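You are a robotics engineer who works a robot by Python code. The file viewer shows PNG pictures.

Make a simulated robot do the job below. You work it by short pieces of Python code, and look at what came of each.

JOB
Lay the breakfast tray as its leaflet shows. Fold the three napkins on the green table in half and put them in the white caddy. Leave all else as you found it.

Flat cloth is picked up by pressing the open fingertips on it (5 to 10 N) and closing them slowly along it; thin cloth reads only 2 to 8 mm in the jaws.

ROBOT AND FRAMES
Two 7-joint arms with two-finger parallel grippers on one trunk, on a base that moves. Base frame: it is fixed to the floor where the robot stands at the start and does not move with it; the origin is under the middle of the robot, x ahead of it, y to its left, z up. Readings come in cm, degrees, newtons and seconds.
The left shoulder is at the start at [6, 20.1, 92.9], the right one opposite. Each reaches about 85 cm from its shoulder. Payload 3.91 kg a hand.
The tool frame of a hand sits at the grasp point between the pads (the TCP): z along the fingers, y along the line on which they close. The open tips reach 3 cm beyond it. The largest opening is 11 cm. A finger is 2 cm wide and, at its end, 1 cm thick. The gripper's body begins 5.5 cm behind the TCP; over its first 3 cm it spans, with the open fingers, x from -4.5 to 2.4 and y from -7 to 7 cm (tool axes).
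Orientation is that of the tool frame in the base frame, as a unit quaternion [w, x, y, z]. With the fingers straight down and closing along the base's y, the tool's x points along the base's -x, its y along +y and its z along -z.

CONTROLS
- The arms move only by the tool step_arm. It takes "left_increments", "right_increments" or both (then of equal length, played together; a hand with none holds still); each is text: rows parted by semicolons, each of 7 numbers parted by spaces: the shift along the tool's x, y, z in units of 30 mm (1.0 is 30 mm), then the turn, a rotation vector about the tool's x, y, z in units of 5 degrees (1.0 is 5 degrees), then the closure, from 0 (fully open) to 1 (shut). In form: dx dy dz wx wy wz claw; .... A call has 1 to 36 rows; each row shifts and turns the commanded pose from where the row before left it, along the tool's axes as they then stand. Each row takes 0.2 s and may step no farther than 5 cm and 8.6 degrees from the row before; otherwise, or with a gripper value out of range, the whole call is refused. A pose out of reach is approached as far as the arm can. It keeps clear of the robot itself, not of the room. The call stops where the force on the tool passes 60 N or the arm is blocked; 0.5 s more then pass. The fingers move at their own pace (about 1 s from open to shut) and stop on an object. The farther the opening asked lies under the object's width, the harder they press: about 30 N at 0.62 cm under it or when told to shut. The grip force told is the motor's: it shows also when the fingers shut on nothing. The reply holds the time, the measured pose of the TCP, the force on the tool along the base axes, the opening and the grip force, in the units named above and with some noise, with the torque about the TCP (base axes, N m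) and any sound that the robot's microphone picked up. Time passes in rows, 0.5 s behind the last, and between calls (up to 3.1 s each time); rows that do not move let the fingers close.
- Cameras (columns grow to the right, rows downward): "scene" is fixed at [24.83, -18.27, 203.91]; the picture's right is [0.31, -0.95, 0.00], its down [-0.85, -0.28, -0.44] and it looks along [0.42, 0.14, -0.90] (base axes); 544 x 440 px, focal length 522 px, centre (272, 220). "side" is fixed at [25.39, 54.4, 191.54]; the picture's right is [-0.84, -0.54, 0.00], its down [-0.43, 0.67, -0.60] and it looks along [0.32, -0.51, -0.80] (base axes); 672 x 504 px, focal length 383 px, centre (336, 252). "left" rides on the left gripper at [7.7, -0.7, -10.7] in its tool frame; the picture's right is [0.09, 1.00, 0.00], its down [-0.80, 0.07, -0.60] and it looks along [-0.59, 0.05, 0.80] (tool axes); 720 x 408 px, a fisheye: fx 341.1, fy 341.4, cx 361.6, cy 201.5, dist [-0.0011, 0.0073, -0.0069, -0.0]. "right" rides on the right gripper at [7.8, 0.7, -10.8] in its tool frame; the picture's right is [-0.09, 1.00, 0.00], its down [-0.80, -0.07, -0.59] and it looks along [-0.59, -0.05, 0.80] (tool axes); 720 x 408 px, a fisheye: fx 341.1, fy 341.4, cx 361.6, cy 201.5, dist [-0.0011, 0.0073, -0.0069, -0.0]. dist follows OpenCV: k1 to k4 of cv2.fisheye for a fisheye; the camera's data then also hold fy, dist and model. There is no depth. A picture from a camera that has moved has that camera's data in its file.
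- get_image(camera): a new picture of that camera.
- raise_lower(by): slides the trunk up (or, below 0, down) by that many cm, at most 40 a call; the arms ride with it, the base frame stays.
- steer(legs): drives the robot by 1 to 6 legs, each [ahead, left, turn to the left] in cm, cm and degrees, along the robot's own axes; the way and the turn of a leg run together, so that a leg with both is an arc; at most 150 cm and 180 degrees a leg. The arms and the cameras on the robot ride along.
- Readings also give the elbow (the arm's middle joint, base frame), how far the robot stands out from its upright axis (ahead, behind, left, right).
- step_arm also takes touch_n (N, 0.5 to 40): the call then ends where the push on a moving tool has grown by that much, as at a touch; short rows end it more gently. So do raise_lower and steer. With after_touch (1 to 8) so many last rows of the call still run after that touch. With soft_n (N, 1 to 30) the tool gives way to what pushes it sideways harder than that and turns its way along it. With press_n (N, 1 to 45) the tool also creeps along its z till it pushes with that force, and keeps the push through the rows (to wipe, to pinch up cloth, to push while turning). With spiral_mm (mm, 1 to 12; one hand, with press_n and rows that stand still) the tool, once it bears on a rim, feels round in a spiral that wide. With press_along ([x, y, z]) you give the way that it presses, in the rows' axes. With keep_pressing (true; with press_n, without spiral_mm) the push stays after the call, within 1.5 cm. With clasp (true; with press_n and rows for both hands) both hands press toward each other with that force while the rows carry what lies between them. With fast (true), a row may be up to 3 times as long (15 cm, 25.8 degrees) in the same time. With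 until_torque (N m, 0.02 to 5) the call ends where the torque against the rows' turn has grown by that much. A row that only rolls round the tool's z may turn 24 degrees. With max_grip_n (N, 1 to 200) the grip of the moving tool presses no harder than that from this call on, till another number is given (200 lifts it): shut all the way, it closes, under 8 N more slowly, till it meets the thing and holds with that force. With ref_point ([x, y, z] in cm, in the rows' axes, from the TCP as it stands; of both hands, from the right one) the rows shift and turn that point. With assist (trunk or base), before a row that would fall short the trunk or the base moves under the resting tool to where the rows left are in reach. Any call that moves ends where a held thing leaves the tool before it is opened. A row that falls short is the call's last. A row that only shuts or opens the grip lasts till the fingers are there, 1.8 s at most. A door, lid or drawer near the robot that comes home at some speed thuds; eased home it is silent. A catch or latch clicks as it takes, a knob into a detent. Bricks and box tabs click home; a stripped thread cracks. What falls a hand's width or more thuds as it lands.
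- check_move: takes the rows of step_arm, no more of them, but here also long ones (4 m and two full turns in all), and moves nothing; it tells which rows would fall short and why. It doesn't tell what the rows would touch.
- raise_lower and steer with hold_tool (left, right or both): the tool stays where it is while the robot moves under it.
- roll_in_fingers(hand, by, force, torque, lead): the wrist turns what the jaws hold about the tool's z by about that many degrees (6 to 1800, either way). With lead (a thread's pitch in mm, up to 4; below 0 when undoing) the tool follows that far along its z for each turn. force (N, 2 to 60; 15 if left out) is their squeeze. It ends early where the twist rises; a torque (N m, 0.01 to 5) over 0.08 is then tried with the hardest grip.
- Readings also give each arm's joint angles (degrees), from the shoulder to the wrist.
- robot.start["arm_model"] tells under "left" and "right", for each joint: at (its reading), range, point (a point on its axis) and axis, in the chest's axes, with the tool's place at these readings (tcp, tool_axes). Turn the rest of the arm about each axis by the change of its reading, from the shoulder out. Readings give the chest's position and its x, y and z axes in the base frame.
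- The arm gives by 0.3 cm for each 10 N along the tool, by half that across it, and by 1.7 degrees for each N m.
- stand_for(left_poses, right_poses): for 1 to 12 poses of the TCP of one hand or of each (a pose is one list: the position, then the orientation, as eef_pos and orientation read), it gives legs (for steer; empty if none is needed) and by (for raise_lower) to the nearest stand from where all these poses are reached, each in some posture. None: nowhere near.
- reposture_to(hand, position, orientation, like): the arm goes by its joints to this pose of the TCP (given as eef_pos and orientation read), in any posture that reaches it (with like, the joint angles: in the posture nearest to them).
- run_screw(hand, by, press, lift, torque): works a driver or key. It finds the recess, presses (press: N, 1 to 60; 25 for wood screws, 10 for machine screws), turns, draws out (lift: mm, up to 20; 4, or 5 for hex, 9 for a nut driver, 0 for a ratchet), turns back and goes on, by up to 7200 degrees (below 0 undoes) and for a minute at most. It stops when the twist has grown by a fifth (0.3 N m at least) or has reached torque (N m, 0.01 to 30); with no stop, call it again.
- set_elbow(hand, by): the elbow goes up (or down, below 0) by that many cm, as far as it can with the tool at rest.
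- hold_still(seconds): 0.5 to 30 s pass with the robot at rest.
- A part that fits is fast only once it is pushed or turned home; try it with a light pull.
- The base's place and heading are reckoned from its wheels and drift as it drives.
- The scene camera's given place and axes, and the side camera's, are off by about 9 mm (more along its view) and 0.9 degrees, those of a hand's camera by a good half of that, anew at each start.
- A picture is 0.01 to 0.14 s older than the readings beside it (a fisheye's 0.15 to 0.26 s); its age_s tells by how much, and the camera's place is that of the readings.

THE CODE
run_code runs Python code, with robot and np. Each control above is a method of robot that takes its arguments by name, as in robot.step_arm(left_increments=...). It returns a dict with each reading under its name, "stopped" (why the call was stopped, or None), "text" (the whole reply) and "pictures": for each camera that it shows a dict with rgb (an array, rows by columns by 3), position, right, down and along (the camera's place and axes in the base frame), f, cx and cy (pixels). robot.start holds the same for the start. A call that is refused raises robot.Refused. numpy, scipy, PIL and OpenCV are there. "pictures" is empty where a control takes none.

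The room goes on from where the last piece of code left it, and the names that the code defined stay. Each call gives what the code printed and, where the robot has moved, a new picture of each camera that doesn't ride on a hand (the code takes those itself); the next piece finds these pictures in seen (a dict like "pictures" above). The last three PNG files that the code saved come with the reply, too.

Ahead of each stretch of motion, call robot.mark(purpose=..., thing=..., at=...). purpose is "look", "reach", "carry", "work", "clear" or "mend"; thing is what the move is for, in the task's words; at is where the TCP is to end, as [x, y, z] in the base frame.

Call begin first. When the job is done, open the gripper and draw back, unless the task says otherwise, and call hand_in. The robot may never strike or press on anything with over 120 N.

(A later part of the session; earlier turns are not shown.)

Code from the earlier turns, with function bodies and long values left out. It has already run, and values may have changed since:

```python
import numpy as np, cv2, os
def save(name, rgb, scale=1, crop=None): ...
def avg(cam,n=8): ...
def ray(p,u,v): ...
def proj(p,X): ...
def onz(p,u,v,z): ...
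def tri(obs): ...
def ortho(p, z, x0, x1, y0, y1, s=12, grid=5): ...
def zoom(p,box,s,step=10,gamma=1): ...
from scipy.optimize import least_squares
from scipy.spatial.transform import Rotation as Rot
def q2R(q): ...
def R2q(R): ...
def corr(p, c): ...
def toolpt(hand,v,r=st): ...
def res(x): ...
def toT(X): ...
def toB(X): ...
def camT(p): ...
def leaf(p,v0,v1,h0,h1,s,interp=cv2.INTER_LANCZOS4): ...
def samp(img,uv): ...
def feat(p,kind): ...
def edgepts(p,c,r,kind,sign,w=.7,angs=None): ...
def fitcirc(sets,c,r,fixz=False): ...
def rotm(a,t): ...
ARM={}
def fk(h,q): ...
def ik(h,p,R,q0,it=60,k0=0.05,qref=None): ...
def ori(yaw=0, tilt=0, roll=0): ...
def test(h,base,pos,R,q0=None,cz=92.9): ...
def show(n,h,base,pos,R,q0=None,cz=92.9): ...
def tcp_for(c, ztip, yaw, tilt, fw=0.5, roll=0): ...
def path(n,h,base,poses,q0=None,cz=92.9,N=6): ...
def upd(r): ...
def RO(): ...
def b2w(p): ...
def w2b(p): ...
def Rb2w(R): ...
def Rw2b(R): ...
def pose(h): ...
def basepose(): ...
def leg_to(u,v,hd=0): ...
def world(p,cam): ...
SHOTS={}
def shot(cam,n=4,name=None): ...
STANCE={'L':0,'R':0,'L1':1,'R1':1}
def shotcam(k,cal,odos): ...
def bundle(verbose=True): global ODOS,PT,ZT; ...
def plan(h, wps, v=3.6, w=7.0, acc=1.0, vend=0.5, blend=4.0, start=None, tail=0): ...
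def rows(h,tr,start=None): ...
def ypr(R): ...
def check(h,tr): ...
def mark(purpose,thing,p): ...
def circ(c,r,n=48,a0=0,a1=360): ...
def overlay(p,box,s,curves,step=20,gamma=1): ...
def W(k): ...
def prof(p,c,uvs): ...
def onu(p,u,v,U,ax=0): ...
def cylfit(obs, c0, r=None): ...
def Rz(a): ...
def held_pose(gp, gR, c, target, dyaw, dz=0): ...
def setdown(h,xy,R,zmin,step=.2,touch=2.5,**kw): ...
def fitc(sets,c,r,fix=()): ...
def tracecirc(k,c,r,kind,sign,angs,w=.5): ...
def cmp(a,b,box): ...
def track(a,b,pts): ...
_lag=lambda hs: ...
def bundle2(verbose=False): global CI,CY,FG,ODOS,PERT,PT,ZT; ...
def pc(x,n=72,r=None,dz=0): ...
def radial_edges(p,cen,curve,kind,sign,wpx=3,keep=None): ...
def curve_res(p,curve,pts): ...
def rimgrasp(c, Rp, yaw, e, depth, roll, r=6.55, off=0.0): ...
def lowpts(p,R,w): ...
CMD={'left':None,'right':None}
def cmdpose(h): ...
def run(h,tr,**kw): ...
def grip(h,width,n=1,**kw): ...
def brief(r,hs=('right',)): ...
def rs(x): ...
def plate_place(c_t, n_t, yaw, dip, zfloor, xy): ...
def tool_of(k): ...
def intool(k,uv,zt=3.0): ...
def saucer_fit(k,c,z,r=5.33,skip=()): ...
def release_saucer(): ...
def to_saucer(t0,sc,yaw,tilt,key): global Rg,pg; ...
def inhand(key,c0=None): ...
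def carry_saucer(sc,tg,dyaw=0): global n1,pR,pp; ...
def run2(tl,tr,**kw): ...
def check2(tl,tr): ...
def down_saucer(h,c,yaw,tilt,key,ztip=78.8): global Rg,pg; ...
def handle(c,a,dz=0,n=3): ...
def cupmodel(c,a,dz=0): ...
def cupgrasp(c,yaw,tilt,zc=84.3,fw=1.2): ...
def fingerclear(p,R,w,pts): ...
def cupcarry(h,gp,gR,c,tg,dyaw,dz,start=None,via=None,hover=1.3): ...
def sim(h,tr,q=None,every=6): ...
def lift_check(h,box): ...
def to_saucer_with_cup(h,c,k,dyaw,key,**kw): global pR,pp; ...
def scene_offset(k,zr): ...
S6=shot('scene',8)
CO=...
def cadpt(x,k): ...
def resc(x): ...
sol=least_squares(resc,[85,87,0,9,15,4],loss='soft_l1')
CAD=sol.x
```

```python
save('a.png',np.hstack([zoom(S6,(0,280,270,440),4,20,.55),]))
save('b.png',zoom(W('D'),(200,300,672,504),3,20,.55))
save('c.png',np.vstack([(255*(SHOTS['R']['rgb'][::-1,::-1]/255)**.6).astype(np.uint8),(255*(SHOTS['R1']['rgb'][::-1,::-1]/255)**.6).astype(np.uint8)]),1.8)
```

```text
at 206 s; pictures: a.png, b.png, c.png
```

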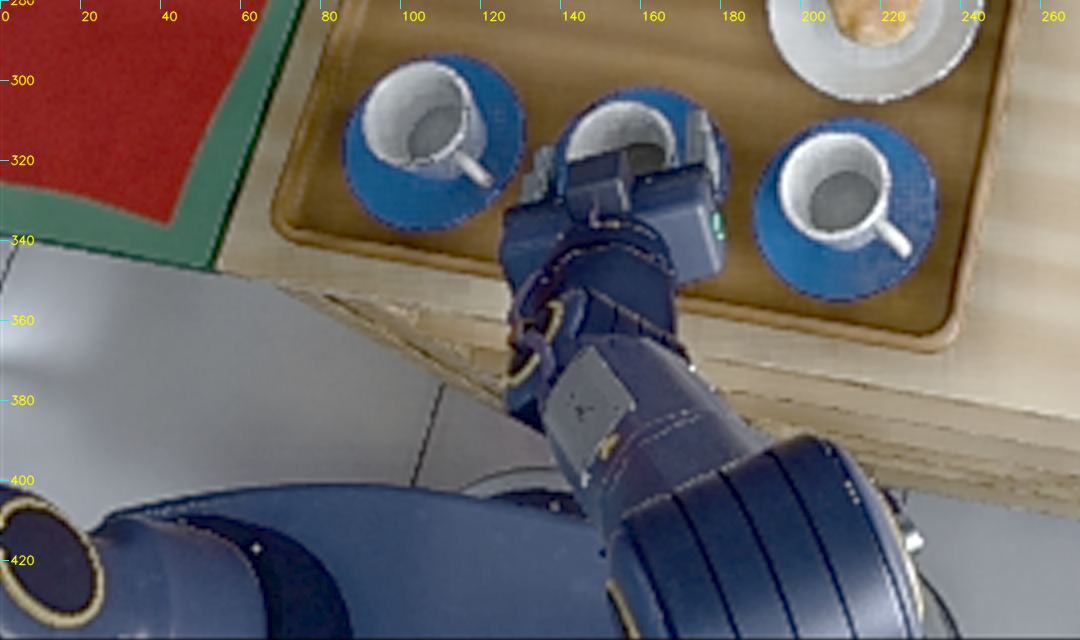

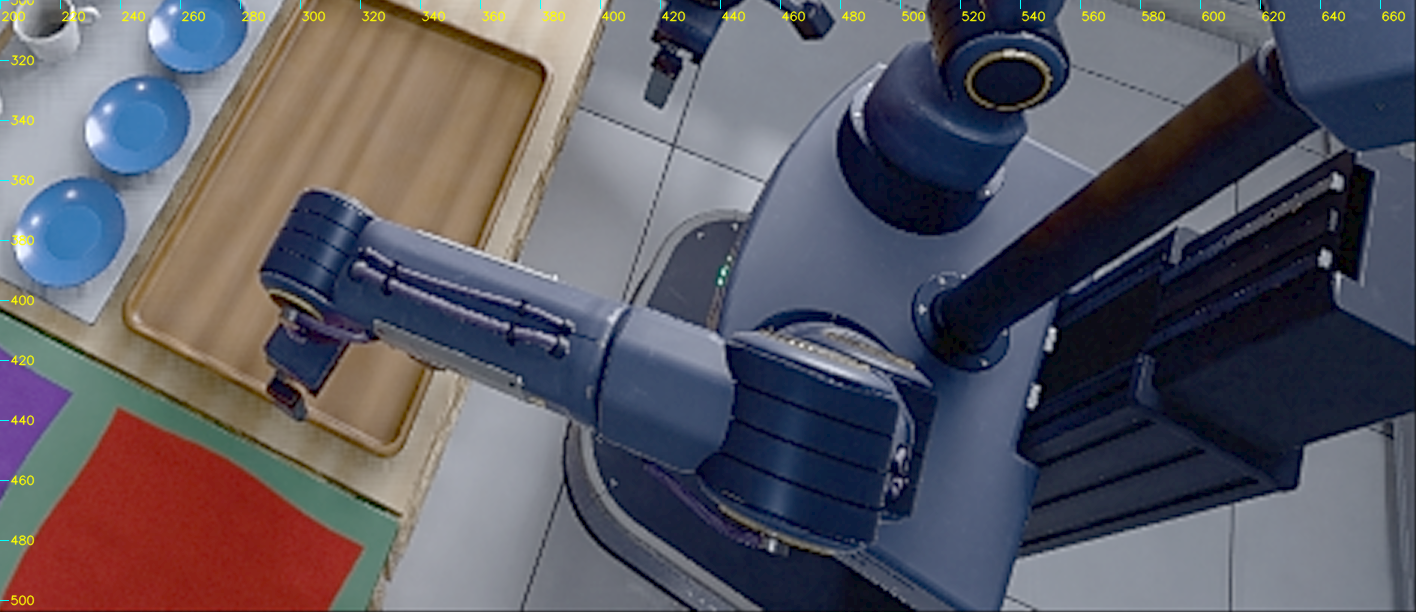

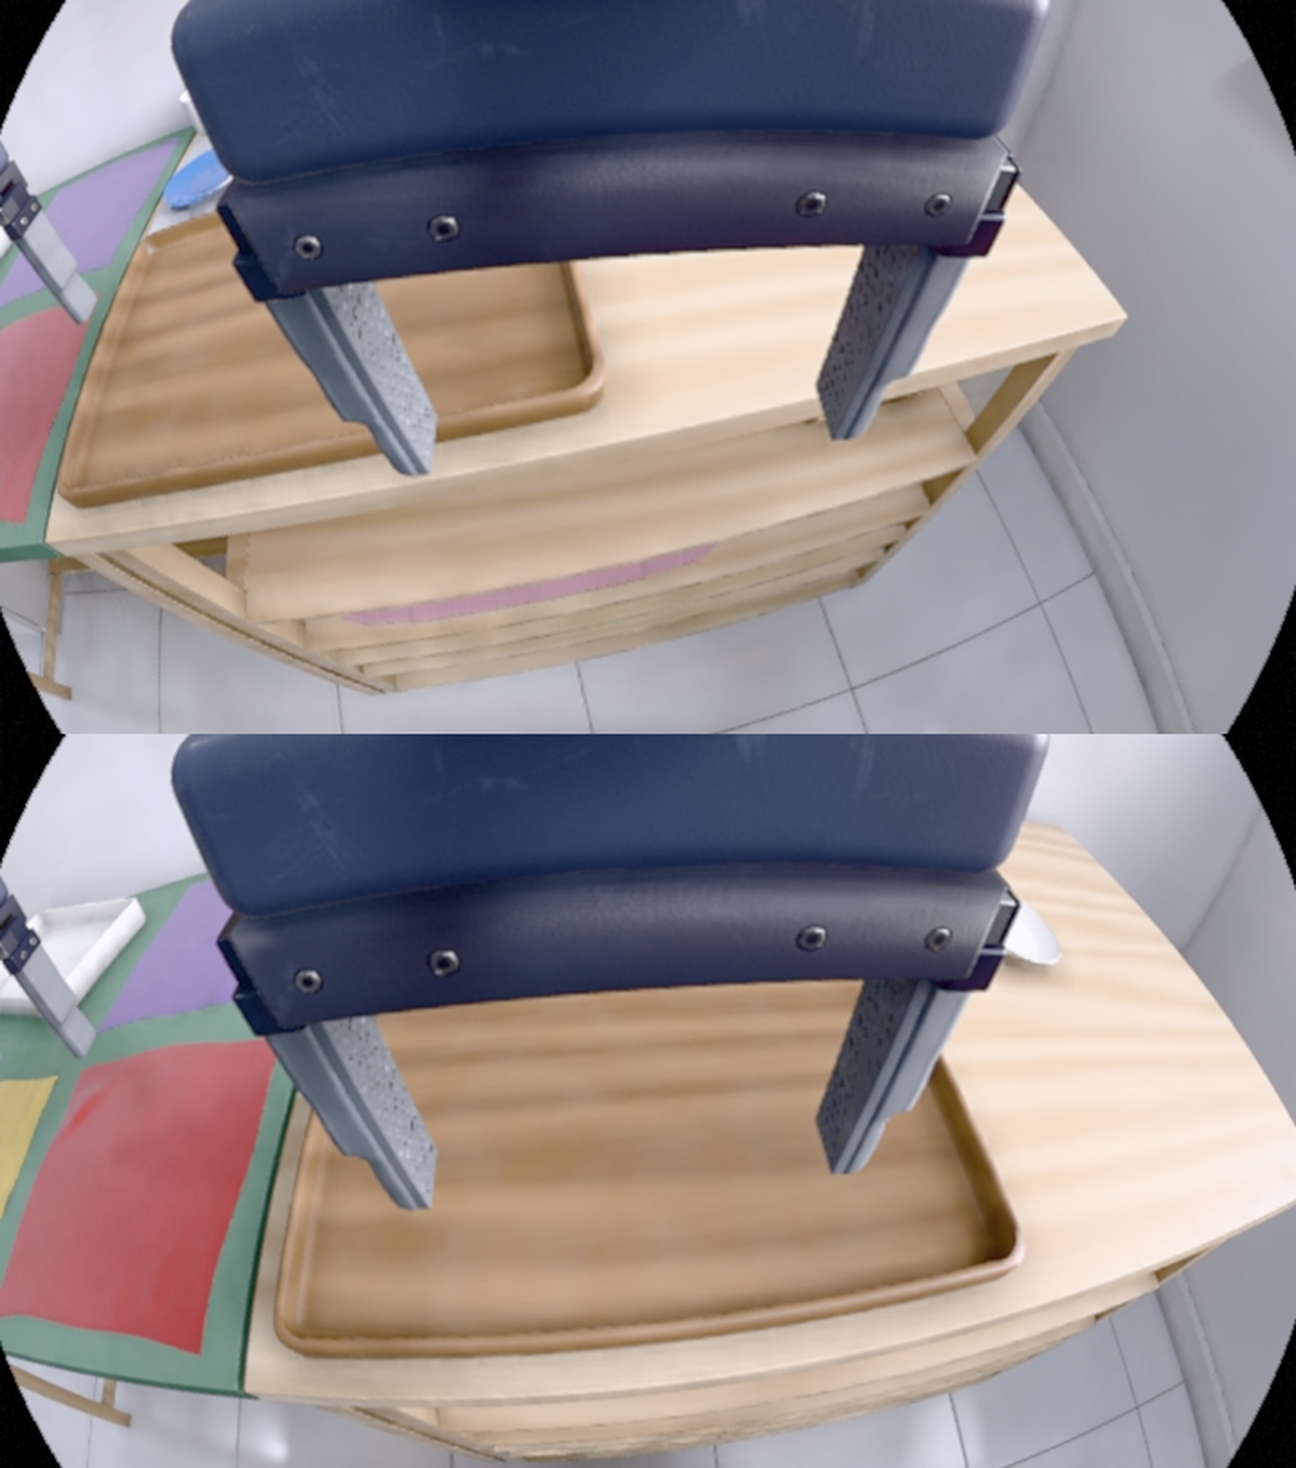

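```python
def fl(x,y,s=1.8): return 719-x/s,407-y/s
print(onz(W('R'),*fl(70,697),0),onz(W('R1'),*fl(128,1425-734),0),tri([(W('R'),*fl(70,697)),(W('R1'),*fl(128,1425-734))]))
print(onz(W('R'),*fl(372,692),0),onz(W('R'),*fl(393,688),0))
print('green left edge',onz(W('L30'),*fl(137,160,2),77.7),onz(W('L30'),*fl(0,335,2),77.7))
save('a.png',np.hstack([ortho(W('R'),0,10,110,0,160,6,10),ortho(W('R1'),0,10,110,0,160,6,10)]))
D6=shot('side',8)
g=lambda im:(255*(im/255)**.55).astype(np.uint8)
save('b.png',g(np.hstack([ortho(D6,z,-10,55,-20,60,8,5) for z in(12,78)])))
```

```text
[4.24589426e+01 1.24465376e+02 1.42108547e-14] [ 42.20577567 124.82156567   0.        ] (array([ 4.23410685e+01,  1.24684981e+02, -3.12704609e-02]), [np.float64(0.18), np.float64(0.18)])
[42.08416571 40.64358356  0.        ] [42.38849857 36.37849047  0.        ]
green left edge [100.23546233 129.91875462  77.7       ] [ 70.32781548 128.83859124  77.7       ]
at 206 s; pictures: a.png, b.png
```

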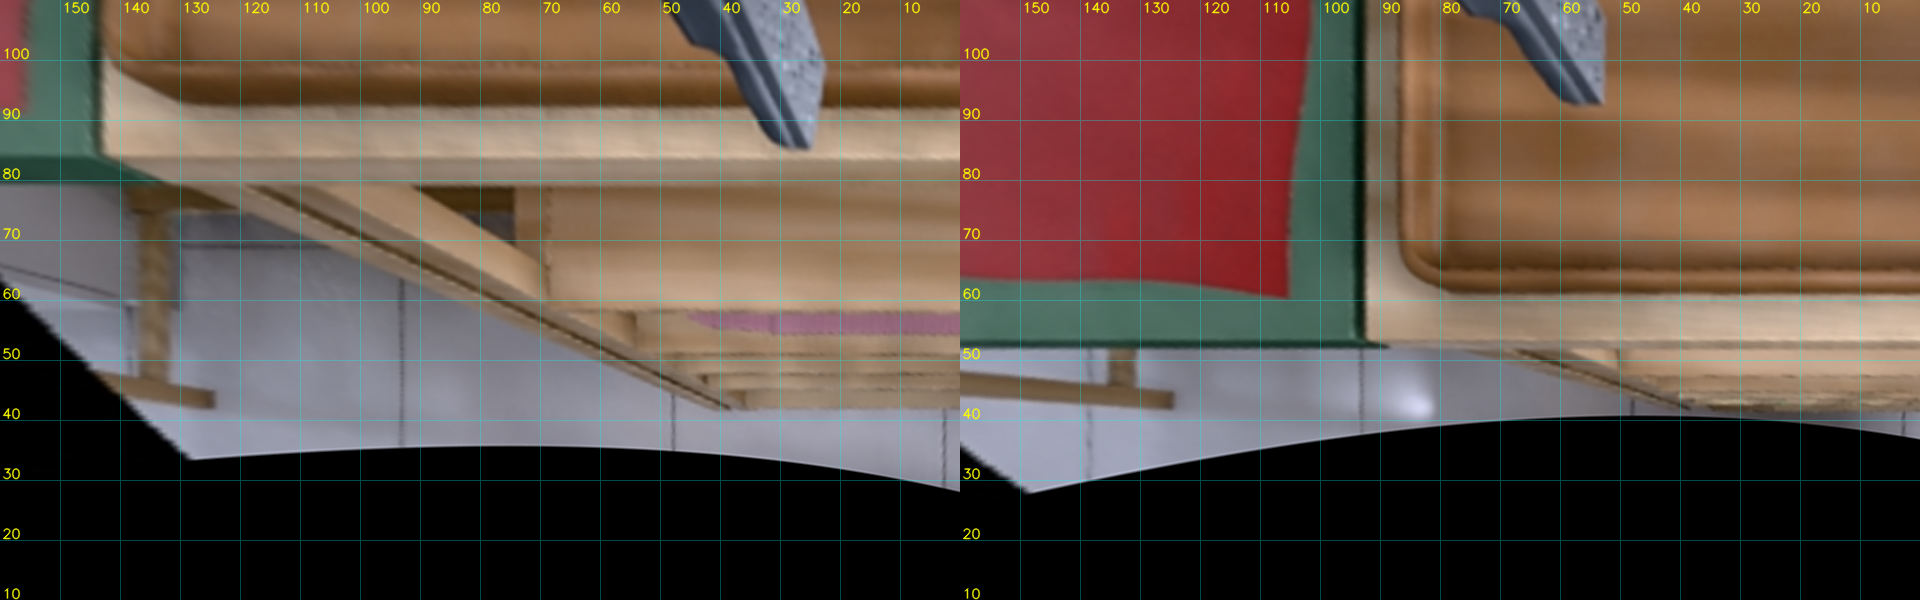

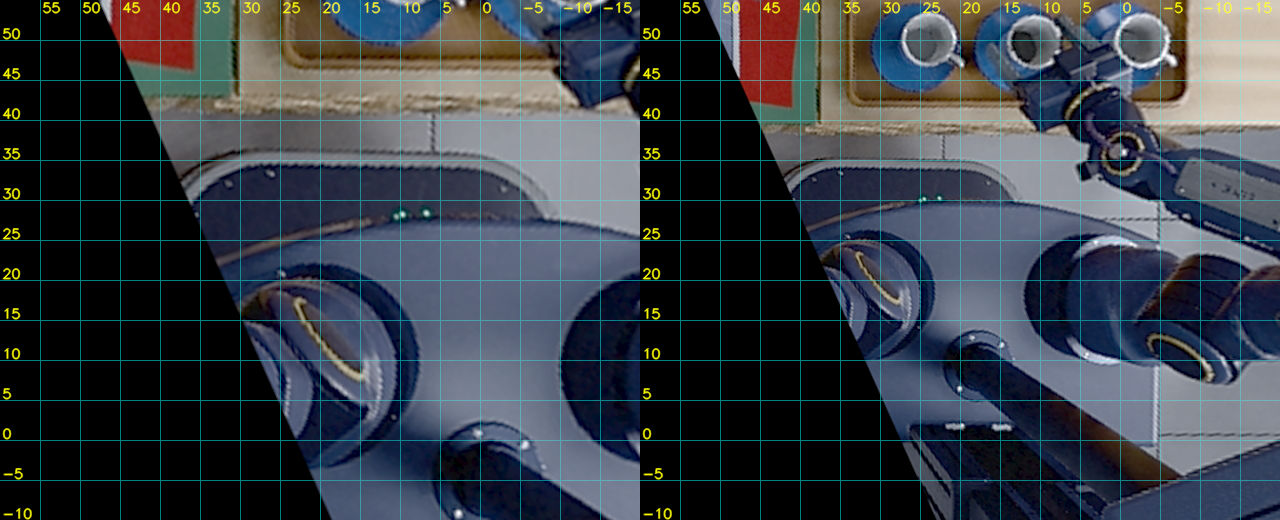

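```python
def RZ(a): return Rot.from_euler('z',a,degrees=True).as_matrix()
def test2(h,base,pos,R,q0=None,cz=92.9):
    B=RZ(base[2]); o=np.array([base[0],base[1],cz])
    q,ep,er,P=ik(h,B.T@(np.array(pos)-o),B.T@R,ARM[h]['at'] if q0 is None else q0,it=100)
    return q,ep,er,P@B.T+o
def nori(h,yaw=0,fwd=0,lat=0):
    # closing along heading yaw, camera outward; fwd: fingers point ahead; lat: fingers point inward
    return RZ(yaw)@Rot.from_euler('y',-fwd,degrees=True).as_matrix()@ori(-90 if h=='left' else 90,lat)
def ntcp(h,tip,yaw=0,fwd=0,lat=0):
    R=nori(h,yaw,fwd,lat); return np.array(tip,float)-3*R[:,2],R
def cadw(a,b,z): return np.array([CAD[0],CAD[1],0])+RZ(CAD[2])@np.array([a,b,z])
def reach(h,base,p,R,cz=92.9):
    sh=np.array([base[0],base[1],cz])+RZ(base[2])@np.array([5.87,20.08 if h=='left' else -20.08,0]); return np.linalg.norm(p-20.5*R[:,2]-sh)
for base in[(18,70,-3),(18,70,-6),(18.5,70,-5),(18.5,69,-5)]:
  for cz in(92.9,99):
    o=[]
    for lat in(0,15,25,35): o.append(reach('left',base,*ntcp('left',(84.4,63,78),0,0,lat),cz))
    o.append(reach('right',base,*ntcp('right',(84.1,43,78)),cz))
    for h,s in(('left',1),('right',-1)): o.append(reach(h,base,*ntcp(h,cadw(7,10*s,91),CAD[2],38),cz))
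    print(base,cz,np.round(o,1))
q=ARM['left']['at'].copy()
for e in(2,10,20,30,40):
    q[3]=e; P=fk('left',q)[2]; print(e,np.linalg.norm(P[5]-P[1]).round(1))
```

```text
(18, 70, -3) 92.9 [65.8 63.5 62.1 61.1 62.2 60.8 63.9]
(18, 70, -3) 99 [65.3 63.  61.8 61.  61.7 59.4 62.6]
(18, 70, -6) 92.9 [64.7 62.4 61.1 60.  63.3 59.8 64.9]
(18, 70, -6) 99 [64.2 61.9 60.7 59.9 62.7 58.4 63.6]
(18.5, 70, -5) 92.9 [64.6 62.3 60.9 59.9 62.4 59.7 64.1]
(18.5, 70, -5) 99 [64.1 61.8 60.6 59.8 61.9 58.3 62.8]
(18.5, 69, -5) 92.9 [64.2 61.9 60.7 59.7 62.3 59.8 64.6]
(18.5, 69, -5) 99 [63.7 61.5 60.3 59.6 61.8 58.4 63.3]
2 65.0
10 64.8
20 64.0
30 62.8
40 61.1
at 206 s; pictures: none, as the robot has not moved
```

```python
ST=np.array([18,70.7,-3.]); b=basepose()
def rel(p,R,frm,to): 
    M=RZ(to[2]-frm[2]); return np.array([to[0],to[1],0])+M@(np.array(p)-np.array([frm[0],frm[1],0])),M@R
pl,Rl=rel(*ntcp('left',(54.8,92.6,91.5),-1),ST,b); pr,Rr=rel(*ntcp('right',(54.6,72.4,91.5),-1),ST,b)
p,R=pose('right')
trR=plan('right',[(p-2*R[:,2]+[0,0,3.8],R),(p+[-1,1,9],Rot.from_rotvec(.25*Rot.from_matrix(Rr@R.T).as_rotvec()).as_matrix()@R,5),(pr,Rr,5)],v=2.6,w=7,acc=.6,blend=3)
trL=plan('left',[(pl,Rl,5)],v=2.6,w=6,acc=.6)
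print(pl,pr,len(trL),len(trR)); check2(trL,trR); sim('right',trR,every=4); sim('left',trL,every=4)
```

```text
[47.73683337 40.80271889 94.5       ] [48.32945886 20.61042346 94.5       ] 19 18
19 rows: every row is in reach
    0 [ -32.   15.    3.  143. -121.   26.  121.] 0.0 elb [ 25.  -9. 125.] wr [ 34.   7. 100.]
    4 [-32.   2.   7. 136. -61.  24.  54.] 0.0 elb [ 19. -14. 125.] wr [ 35.   7. 108.]
    8 [-29.   8.  11. 120. -26.  41.  -0.] 0.0 elb [ 22. -12. 125.] wr [ 40.  10. 113.]
    12 [-30.  21.  15. 105. -21.  61. -23.] 0.0 elb [ 28.  -8. 125.] wr [ 45.  16. 115.]
    16 [-34.  29.  14.  95. -21.  72. -34.] 0.0 elb [ 31.  -5. 124.] wr [ 48.  20. 115.]
    17 [-35.  29.  12.  94. -21.  74. -36.] 0.0 elb [ 31.  -4. 124.] wr [ 48.  21. 115.]
    0 [ 39.  11.  36.  93. -27.  78.  -1.] 0.0 elb [ 22.  53. 123.] wr [ 53.  52. 116.]
    4 [ 36.   8.  34.  97. -25.  76. -17.] 0.0 elb [ 22.  52. 123.] wr [ 52.  49. 116.]
    8 [ 33.   6.  34. 102. -24.  75. -36.] 0.0 elb [ 21.  51. 124.] wr [ 50.  46. 116.]
    12 [ 30.   4.  36. 106. -23.  74. -55.] 0.0 elb [ 20.  50. 124.] wr [ 49.  43. 115.]
    16 [ 28.   4.  37. 109. -23.  73. -68.] 0.0 elb [ 19.  50. 124.] wr [ 48.  41. 115.]
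    18 [ 27.   3.  37. 110. -23.  73. -71.] 0.0 elb [ 19.  50. 124.] wr [ 48.  41. 115.]
at 206 s; pictures: scene, side
```

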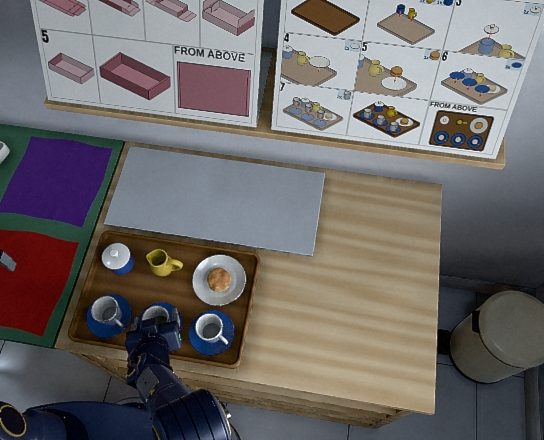

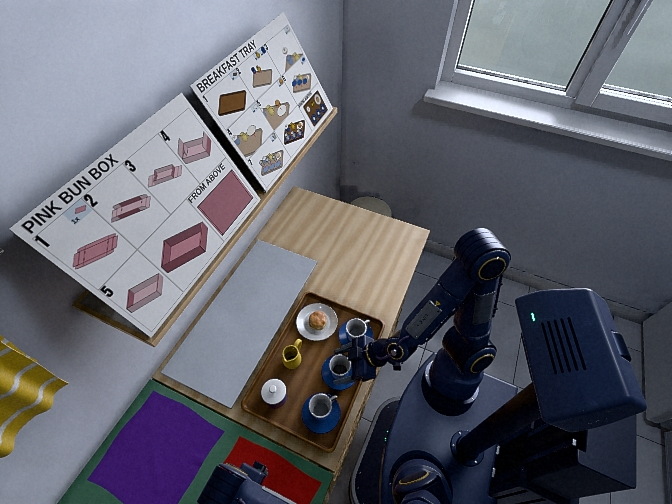

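```python
mark('clear','white cup',pr)
r=run2(trL,trR+[trR[-1]]*2,max_grip_n=200)
nl=shot('left',4,'L31'); nr=shot('right',4,'R31'); STANCE['L31']=1; STANCE['R31']=1
save('a.png',np.vstack([nl['rgb'],nr['rgb']]),1.6)
```

```text
left t 210.3 pos [47.77 40.75 94.45] yaw/tilt -48.8 0.5 F [-0.1, -0.4, 0.3] M [0.05, -0.01, 0.01] w 4.99 gf 0.1 q [37, 1, 45, 111, -22, 72, -73]
right t 210.3 pos [48.31 20.59 94.53] yaw/tilt 86.4 0.3 F [0.3, 0.0, -0.2] M [-0.01, 0.04, 0.0] w 5.01 gf 0.1 q [-45, 29, 0, 93, -15, 72, -41]
at 210 s; pictures: scene, side, a.png
```

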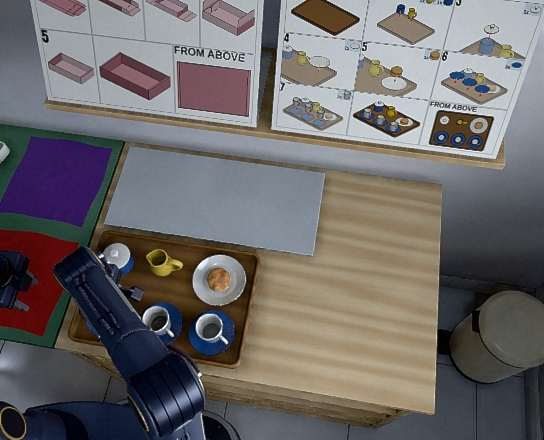

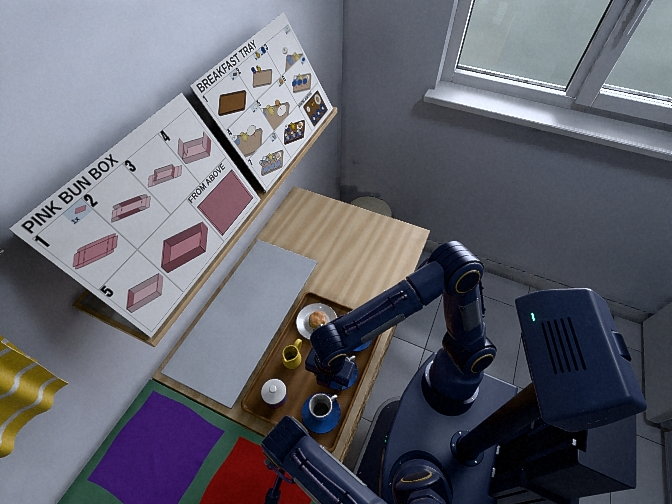

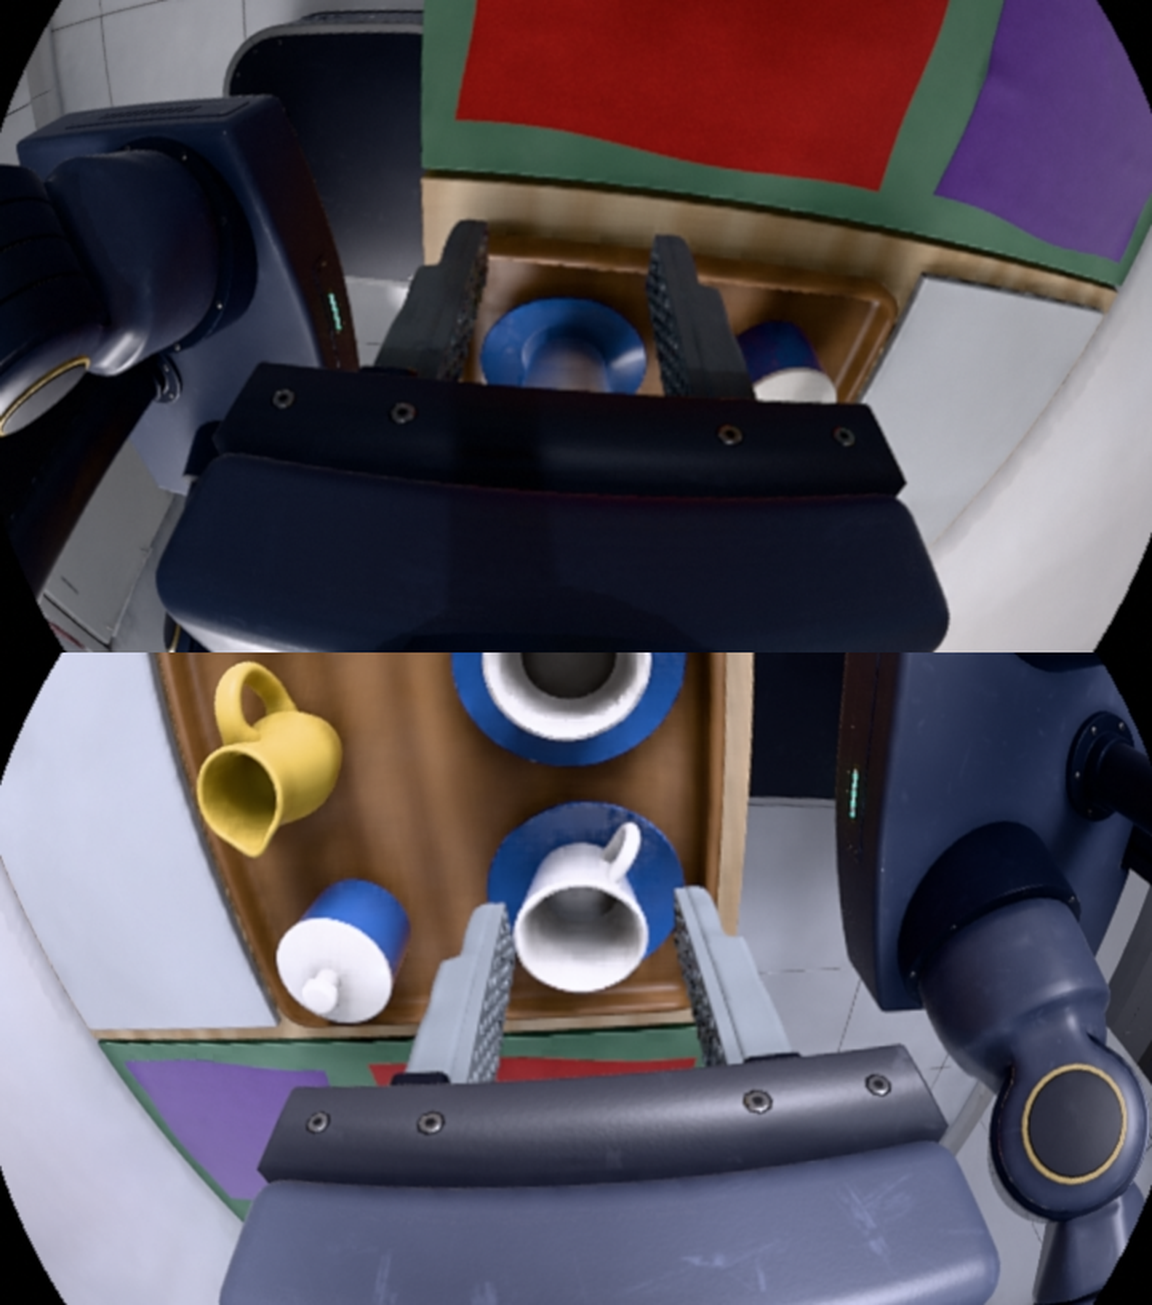

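```python
mark('reach','yellow napkin',[47.6,72.8,94.5])
lg=leg_to(11,71,-3); print(lg)
r=upd(robot.steer(legs=[lg])); CMD['left']=CMD['right']=None
print(r['stopped'],basepose()); brief(r,('left','right'))
nl=shot('left',6,'L32'); nr=shot('right',6,'R32')
save('a.png',np.vstack([nl['rgb'],nr['rgb']]),1.6)
save('b.png',np.hstack([ortho(nl,77.7,25,105,35,115,9),ortho(nr,77.7,25,105,35,115,9)]))
```

```text
[np.float64(-2.58), np.float64(53.47), np.float64(-2.25)]
None [10.87839699 69.01957866 -3.45163719]
left t 213.4 pos [47.55 91.99 94.44] yaw/tilt -49.9 0.3 F [-0.4, -0.6, 0.1] M [0.07, -0.04, 0.01] w 4.99 gf 0.0 q [37, 1, 45, 111, -22, 72, -73]
right t 213.4 pos [47.3  71.71 94.55] yaw/tilt 66.9 0.3 F [0.3, -0.4, 0.0] M [0.03, 0.04, -0.01] w 5.01 gf 0.1 q [-45, 29, 0, 94, -15, 72, -41]
at 213 s; pictures: scene, side, a.png, b.png
```

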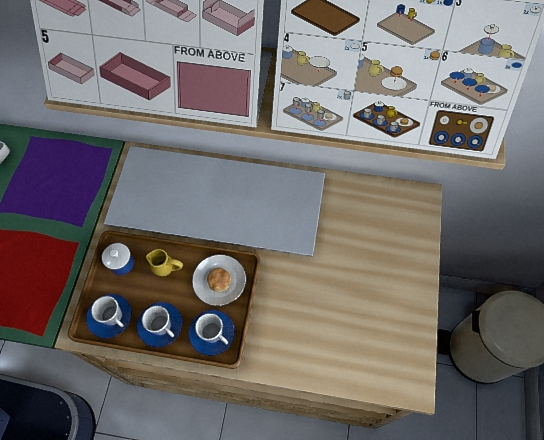

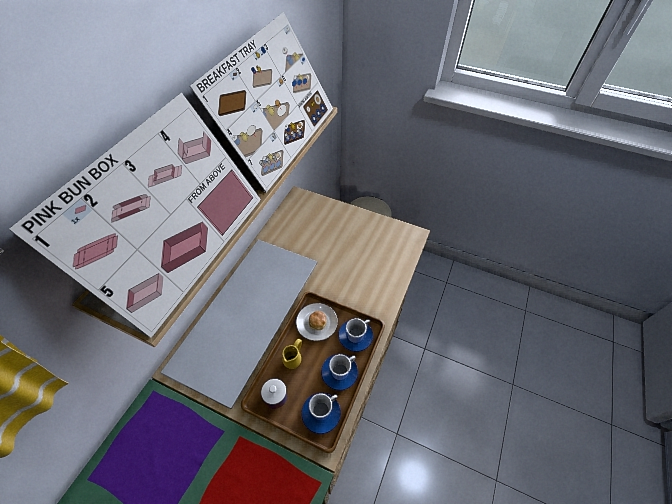

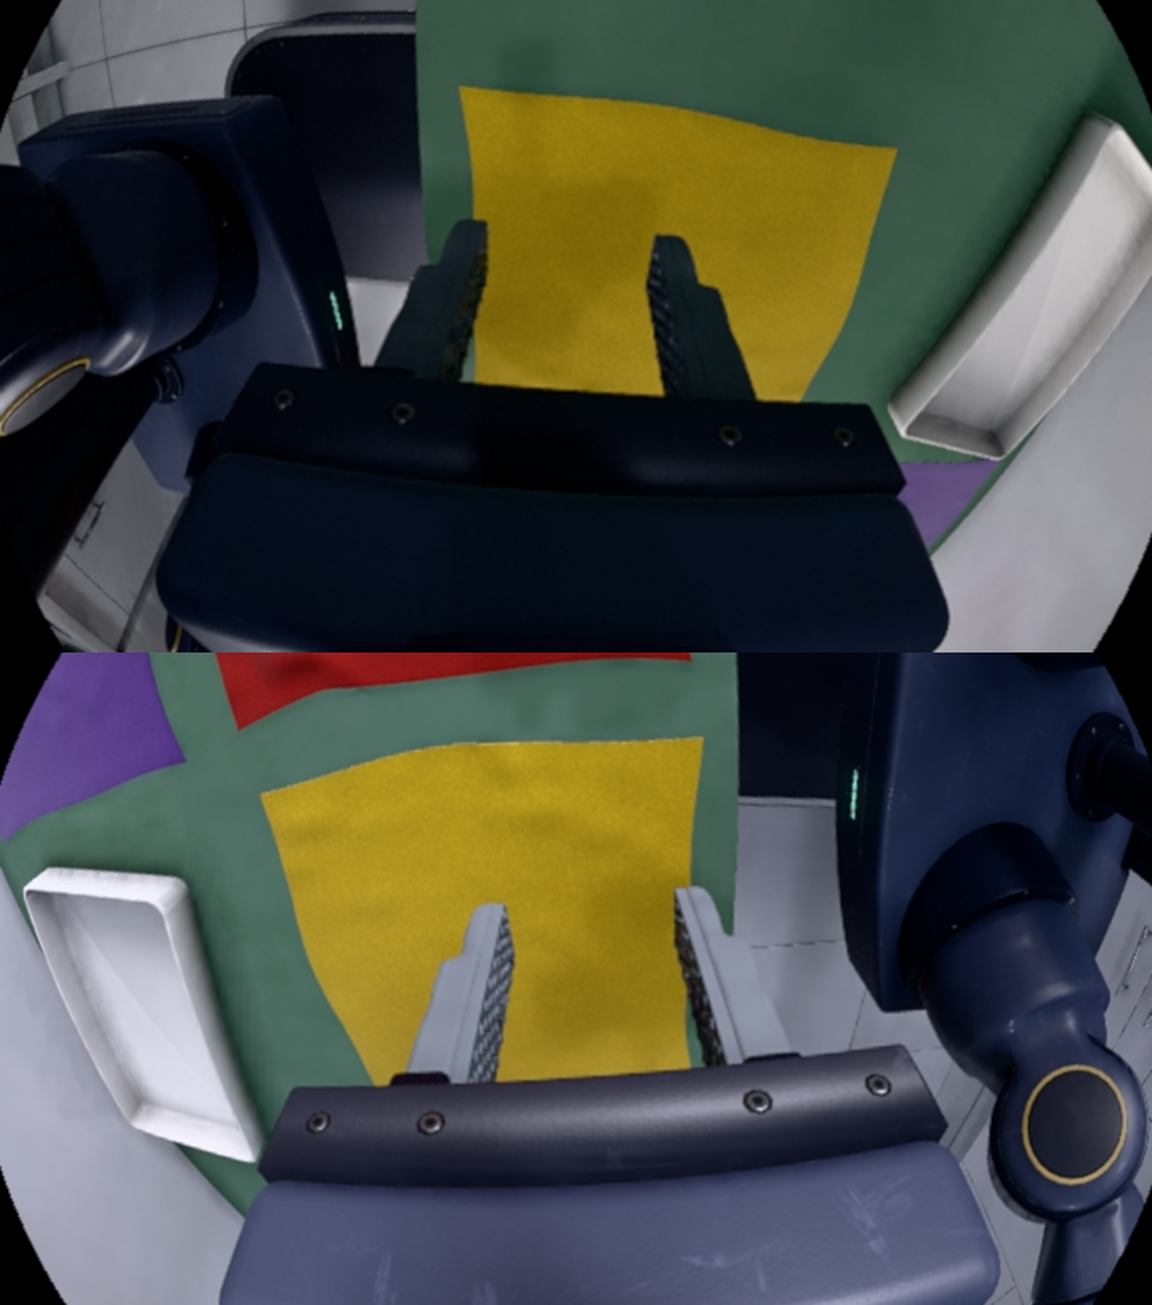

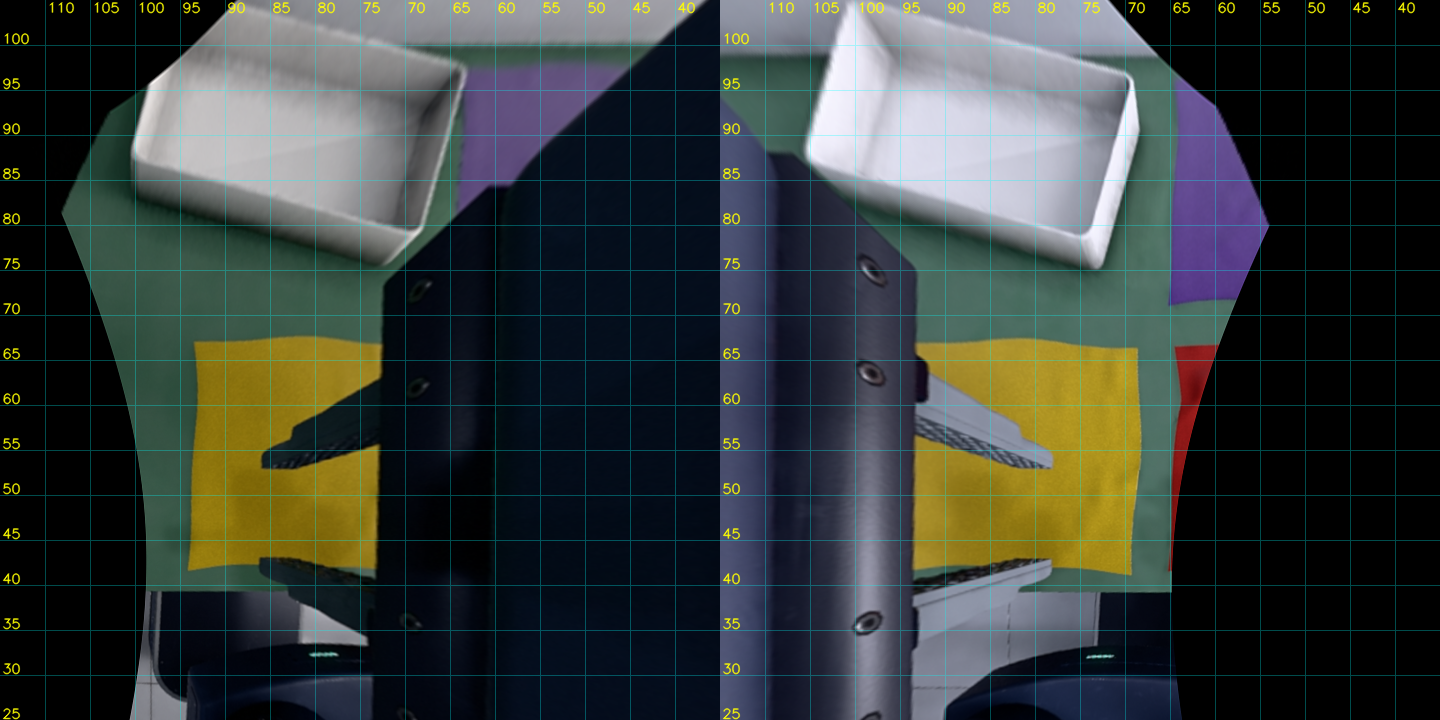

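```python
S7=shot('scene',16); D7=shot('side',16)
save('a.png',np.hstack([ortho(S7,80,38,74,-12,40,17,0),zoom(S7,(420,92,502,160),9,50)]))
save('b.png',zoom(S7,(268,0,544,165),6,50))
save('c.png',(255*(np.hstack([ortho(nr,z,20,45,45,100,16) for z in(77.7,80)])/255)**.6).astype(np.uint8))
```

```text
at 213 s; pictures: a.png, b.png, c.png
```

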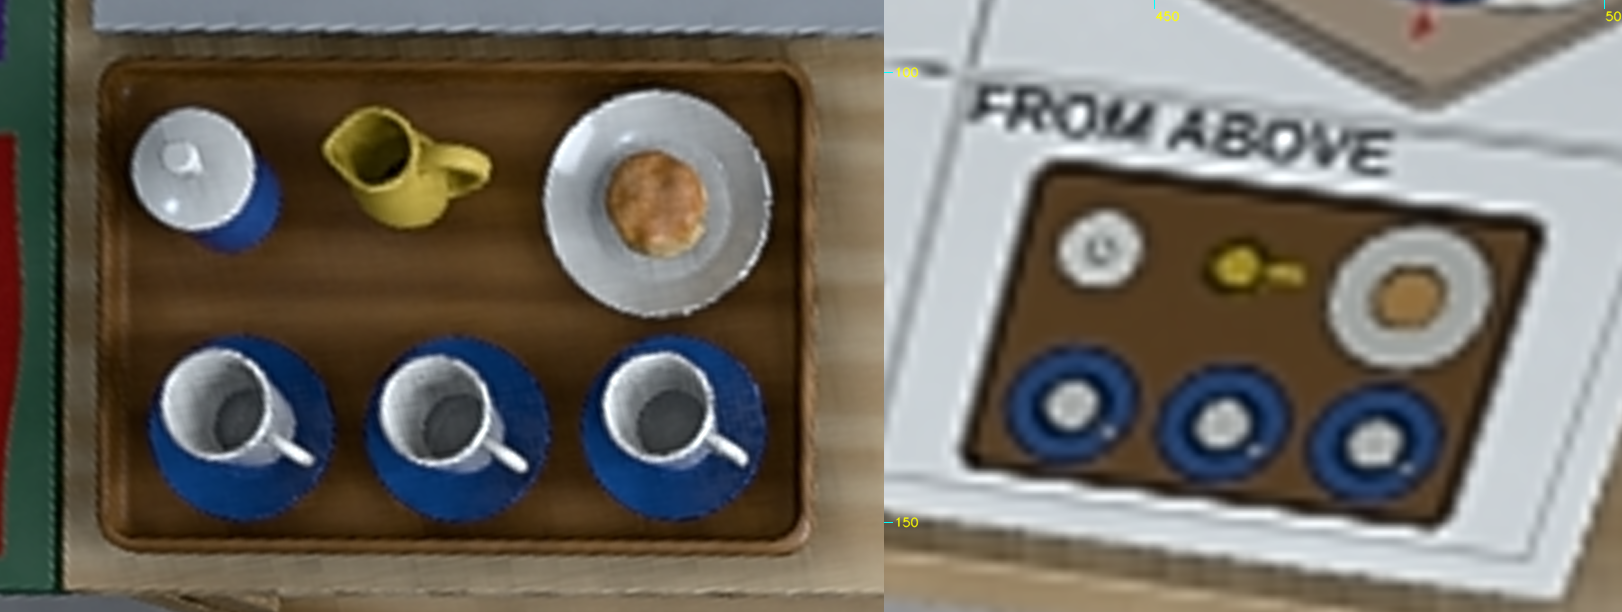

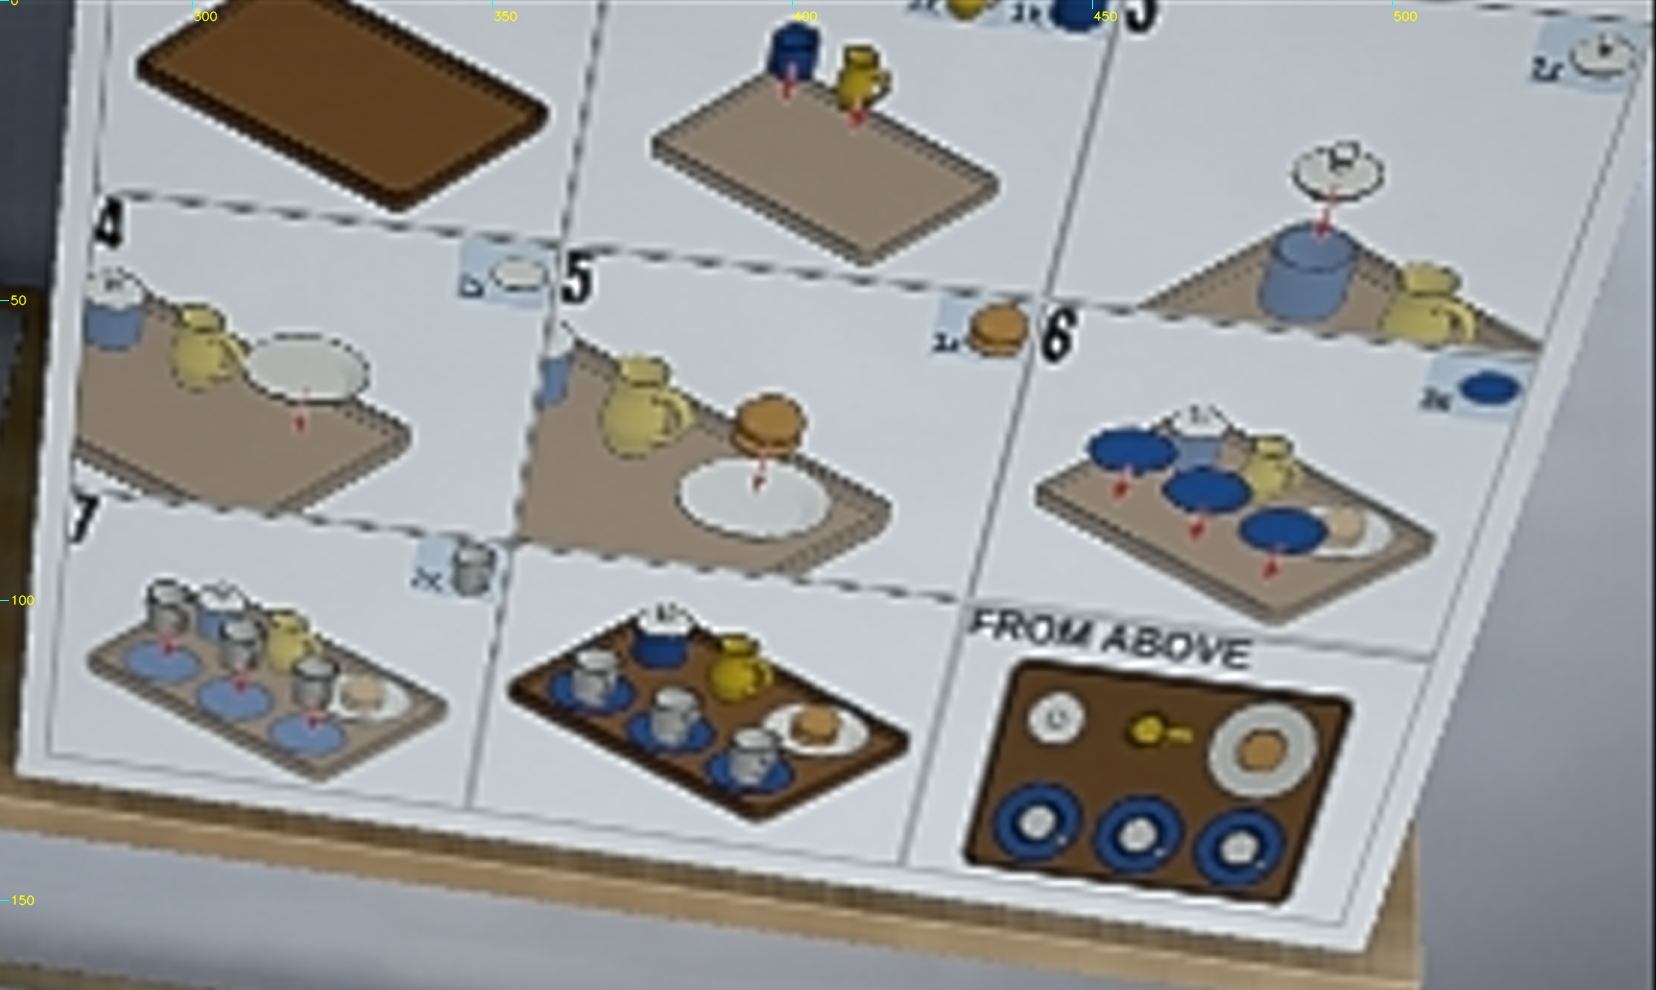

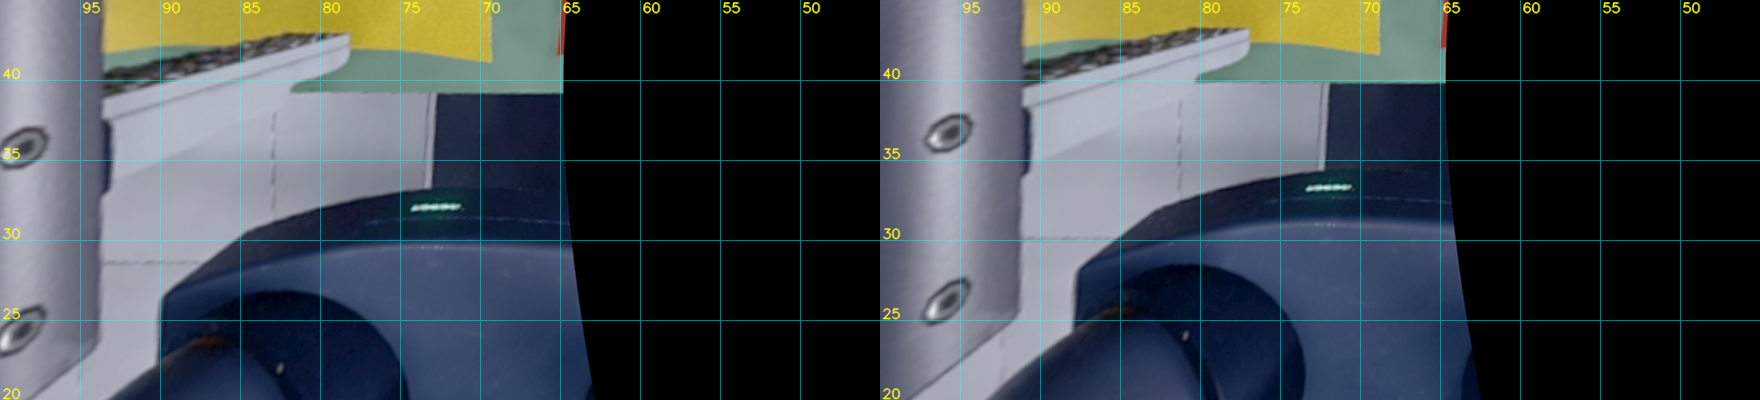

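```python
b=basepose(); lg=leg_to(b[0]+6.8,b[1]+1.0,-3.2); print(lg)
mark('reach','yellow napkin',[54.1,72.7,94.5])
r=upd(robot.steer(legs=[lg])); CMD['left']=CMD['right']=None
print(r['stopped'],basepose()); brief(r,('left','right'))
nl=shot('left',8,'L33'); nr=shot('right',8,'R33')
save('a.png',np.vstack([nl['rgb'],nr['rgb']]),1.6)
save('b.png',np.hstack([ortho(nl,77.7,30,105,55,110,14),ortho(nr,77.7,30,105,55,110,14)]))
```

```text
[np.float64(6.73), np.float64(1.39), np.float64(0.25)]
None [17.14856896 71.24190705 -2.95163719]
left t 214.8 pos [54.21 93.3  94.39] yaw/tilt -49.7 0.2 F [-0.4, -0.7, 0.1] M [0.09, -0.04, -0.01] w 4.99 gf 0.1 q [37, 1, 45, 111, -22, 72, -73]
right t 214.8 pos [54.02 73.02 94.53] yaw/tilt 85.5 0.3 F [0.4, -0.3, -0.1] M [0.04, 0.04, -0.01] w 5.01 gf 0.0 q [-45, 29, 0, 94, -15, 72, -41]
at 215 s; pictures: scene, side, a.png, b.png
```

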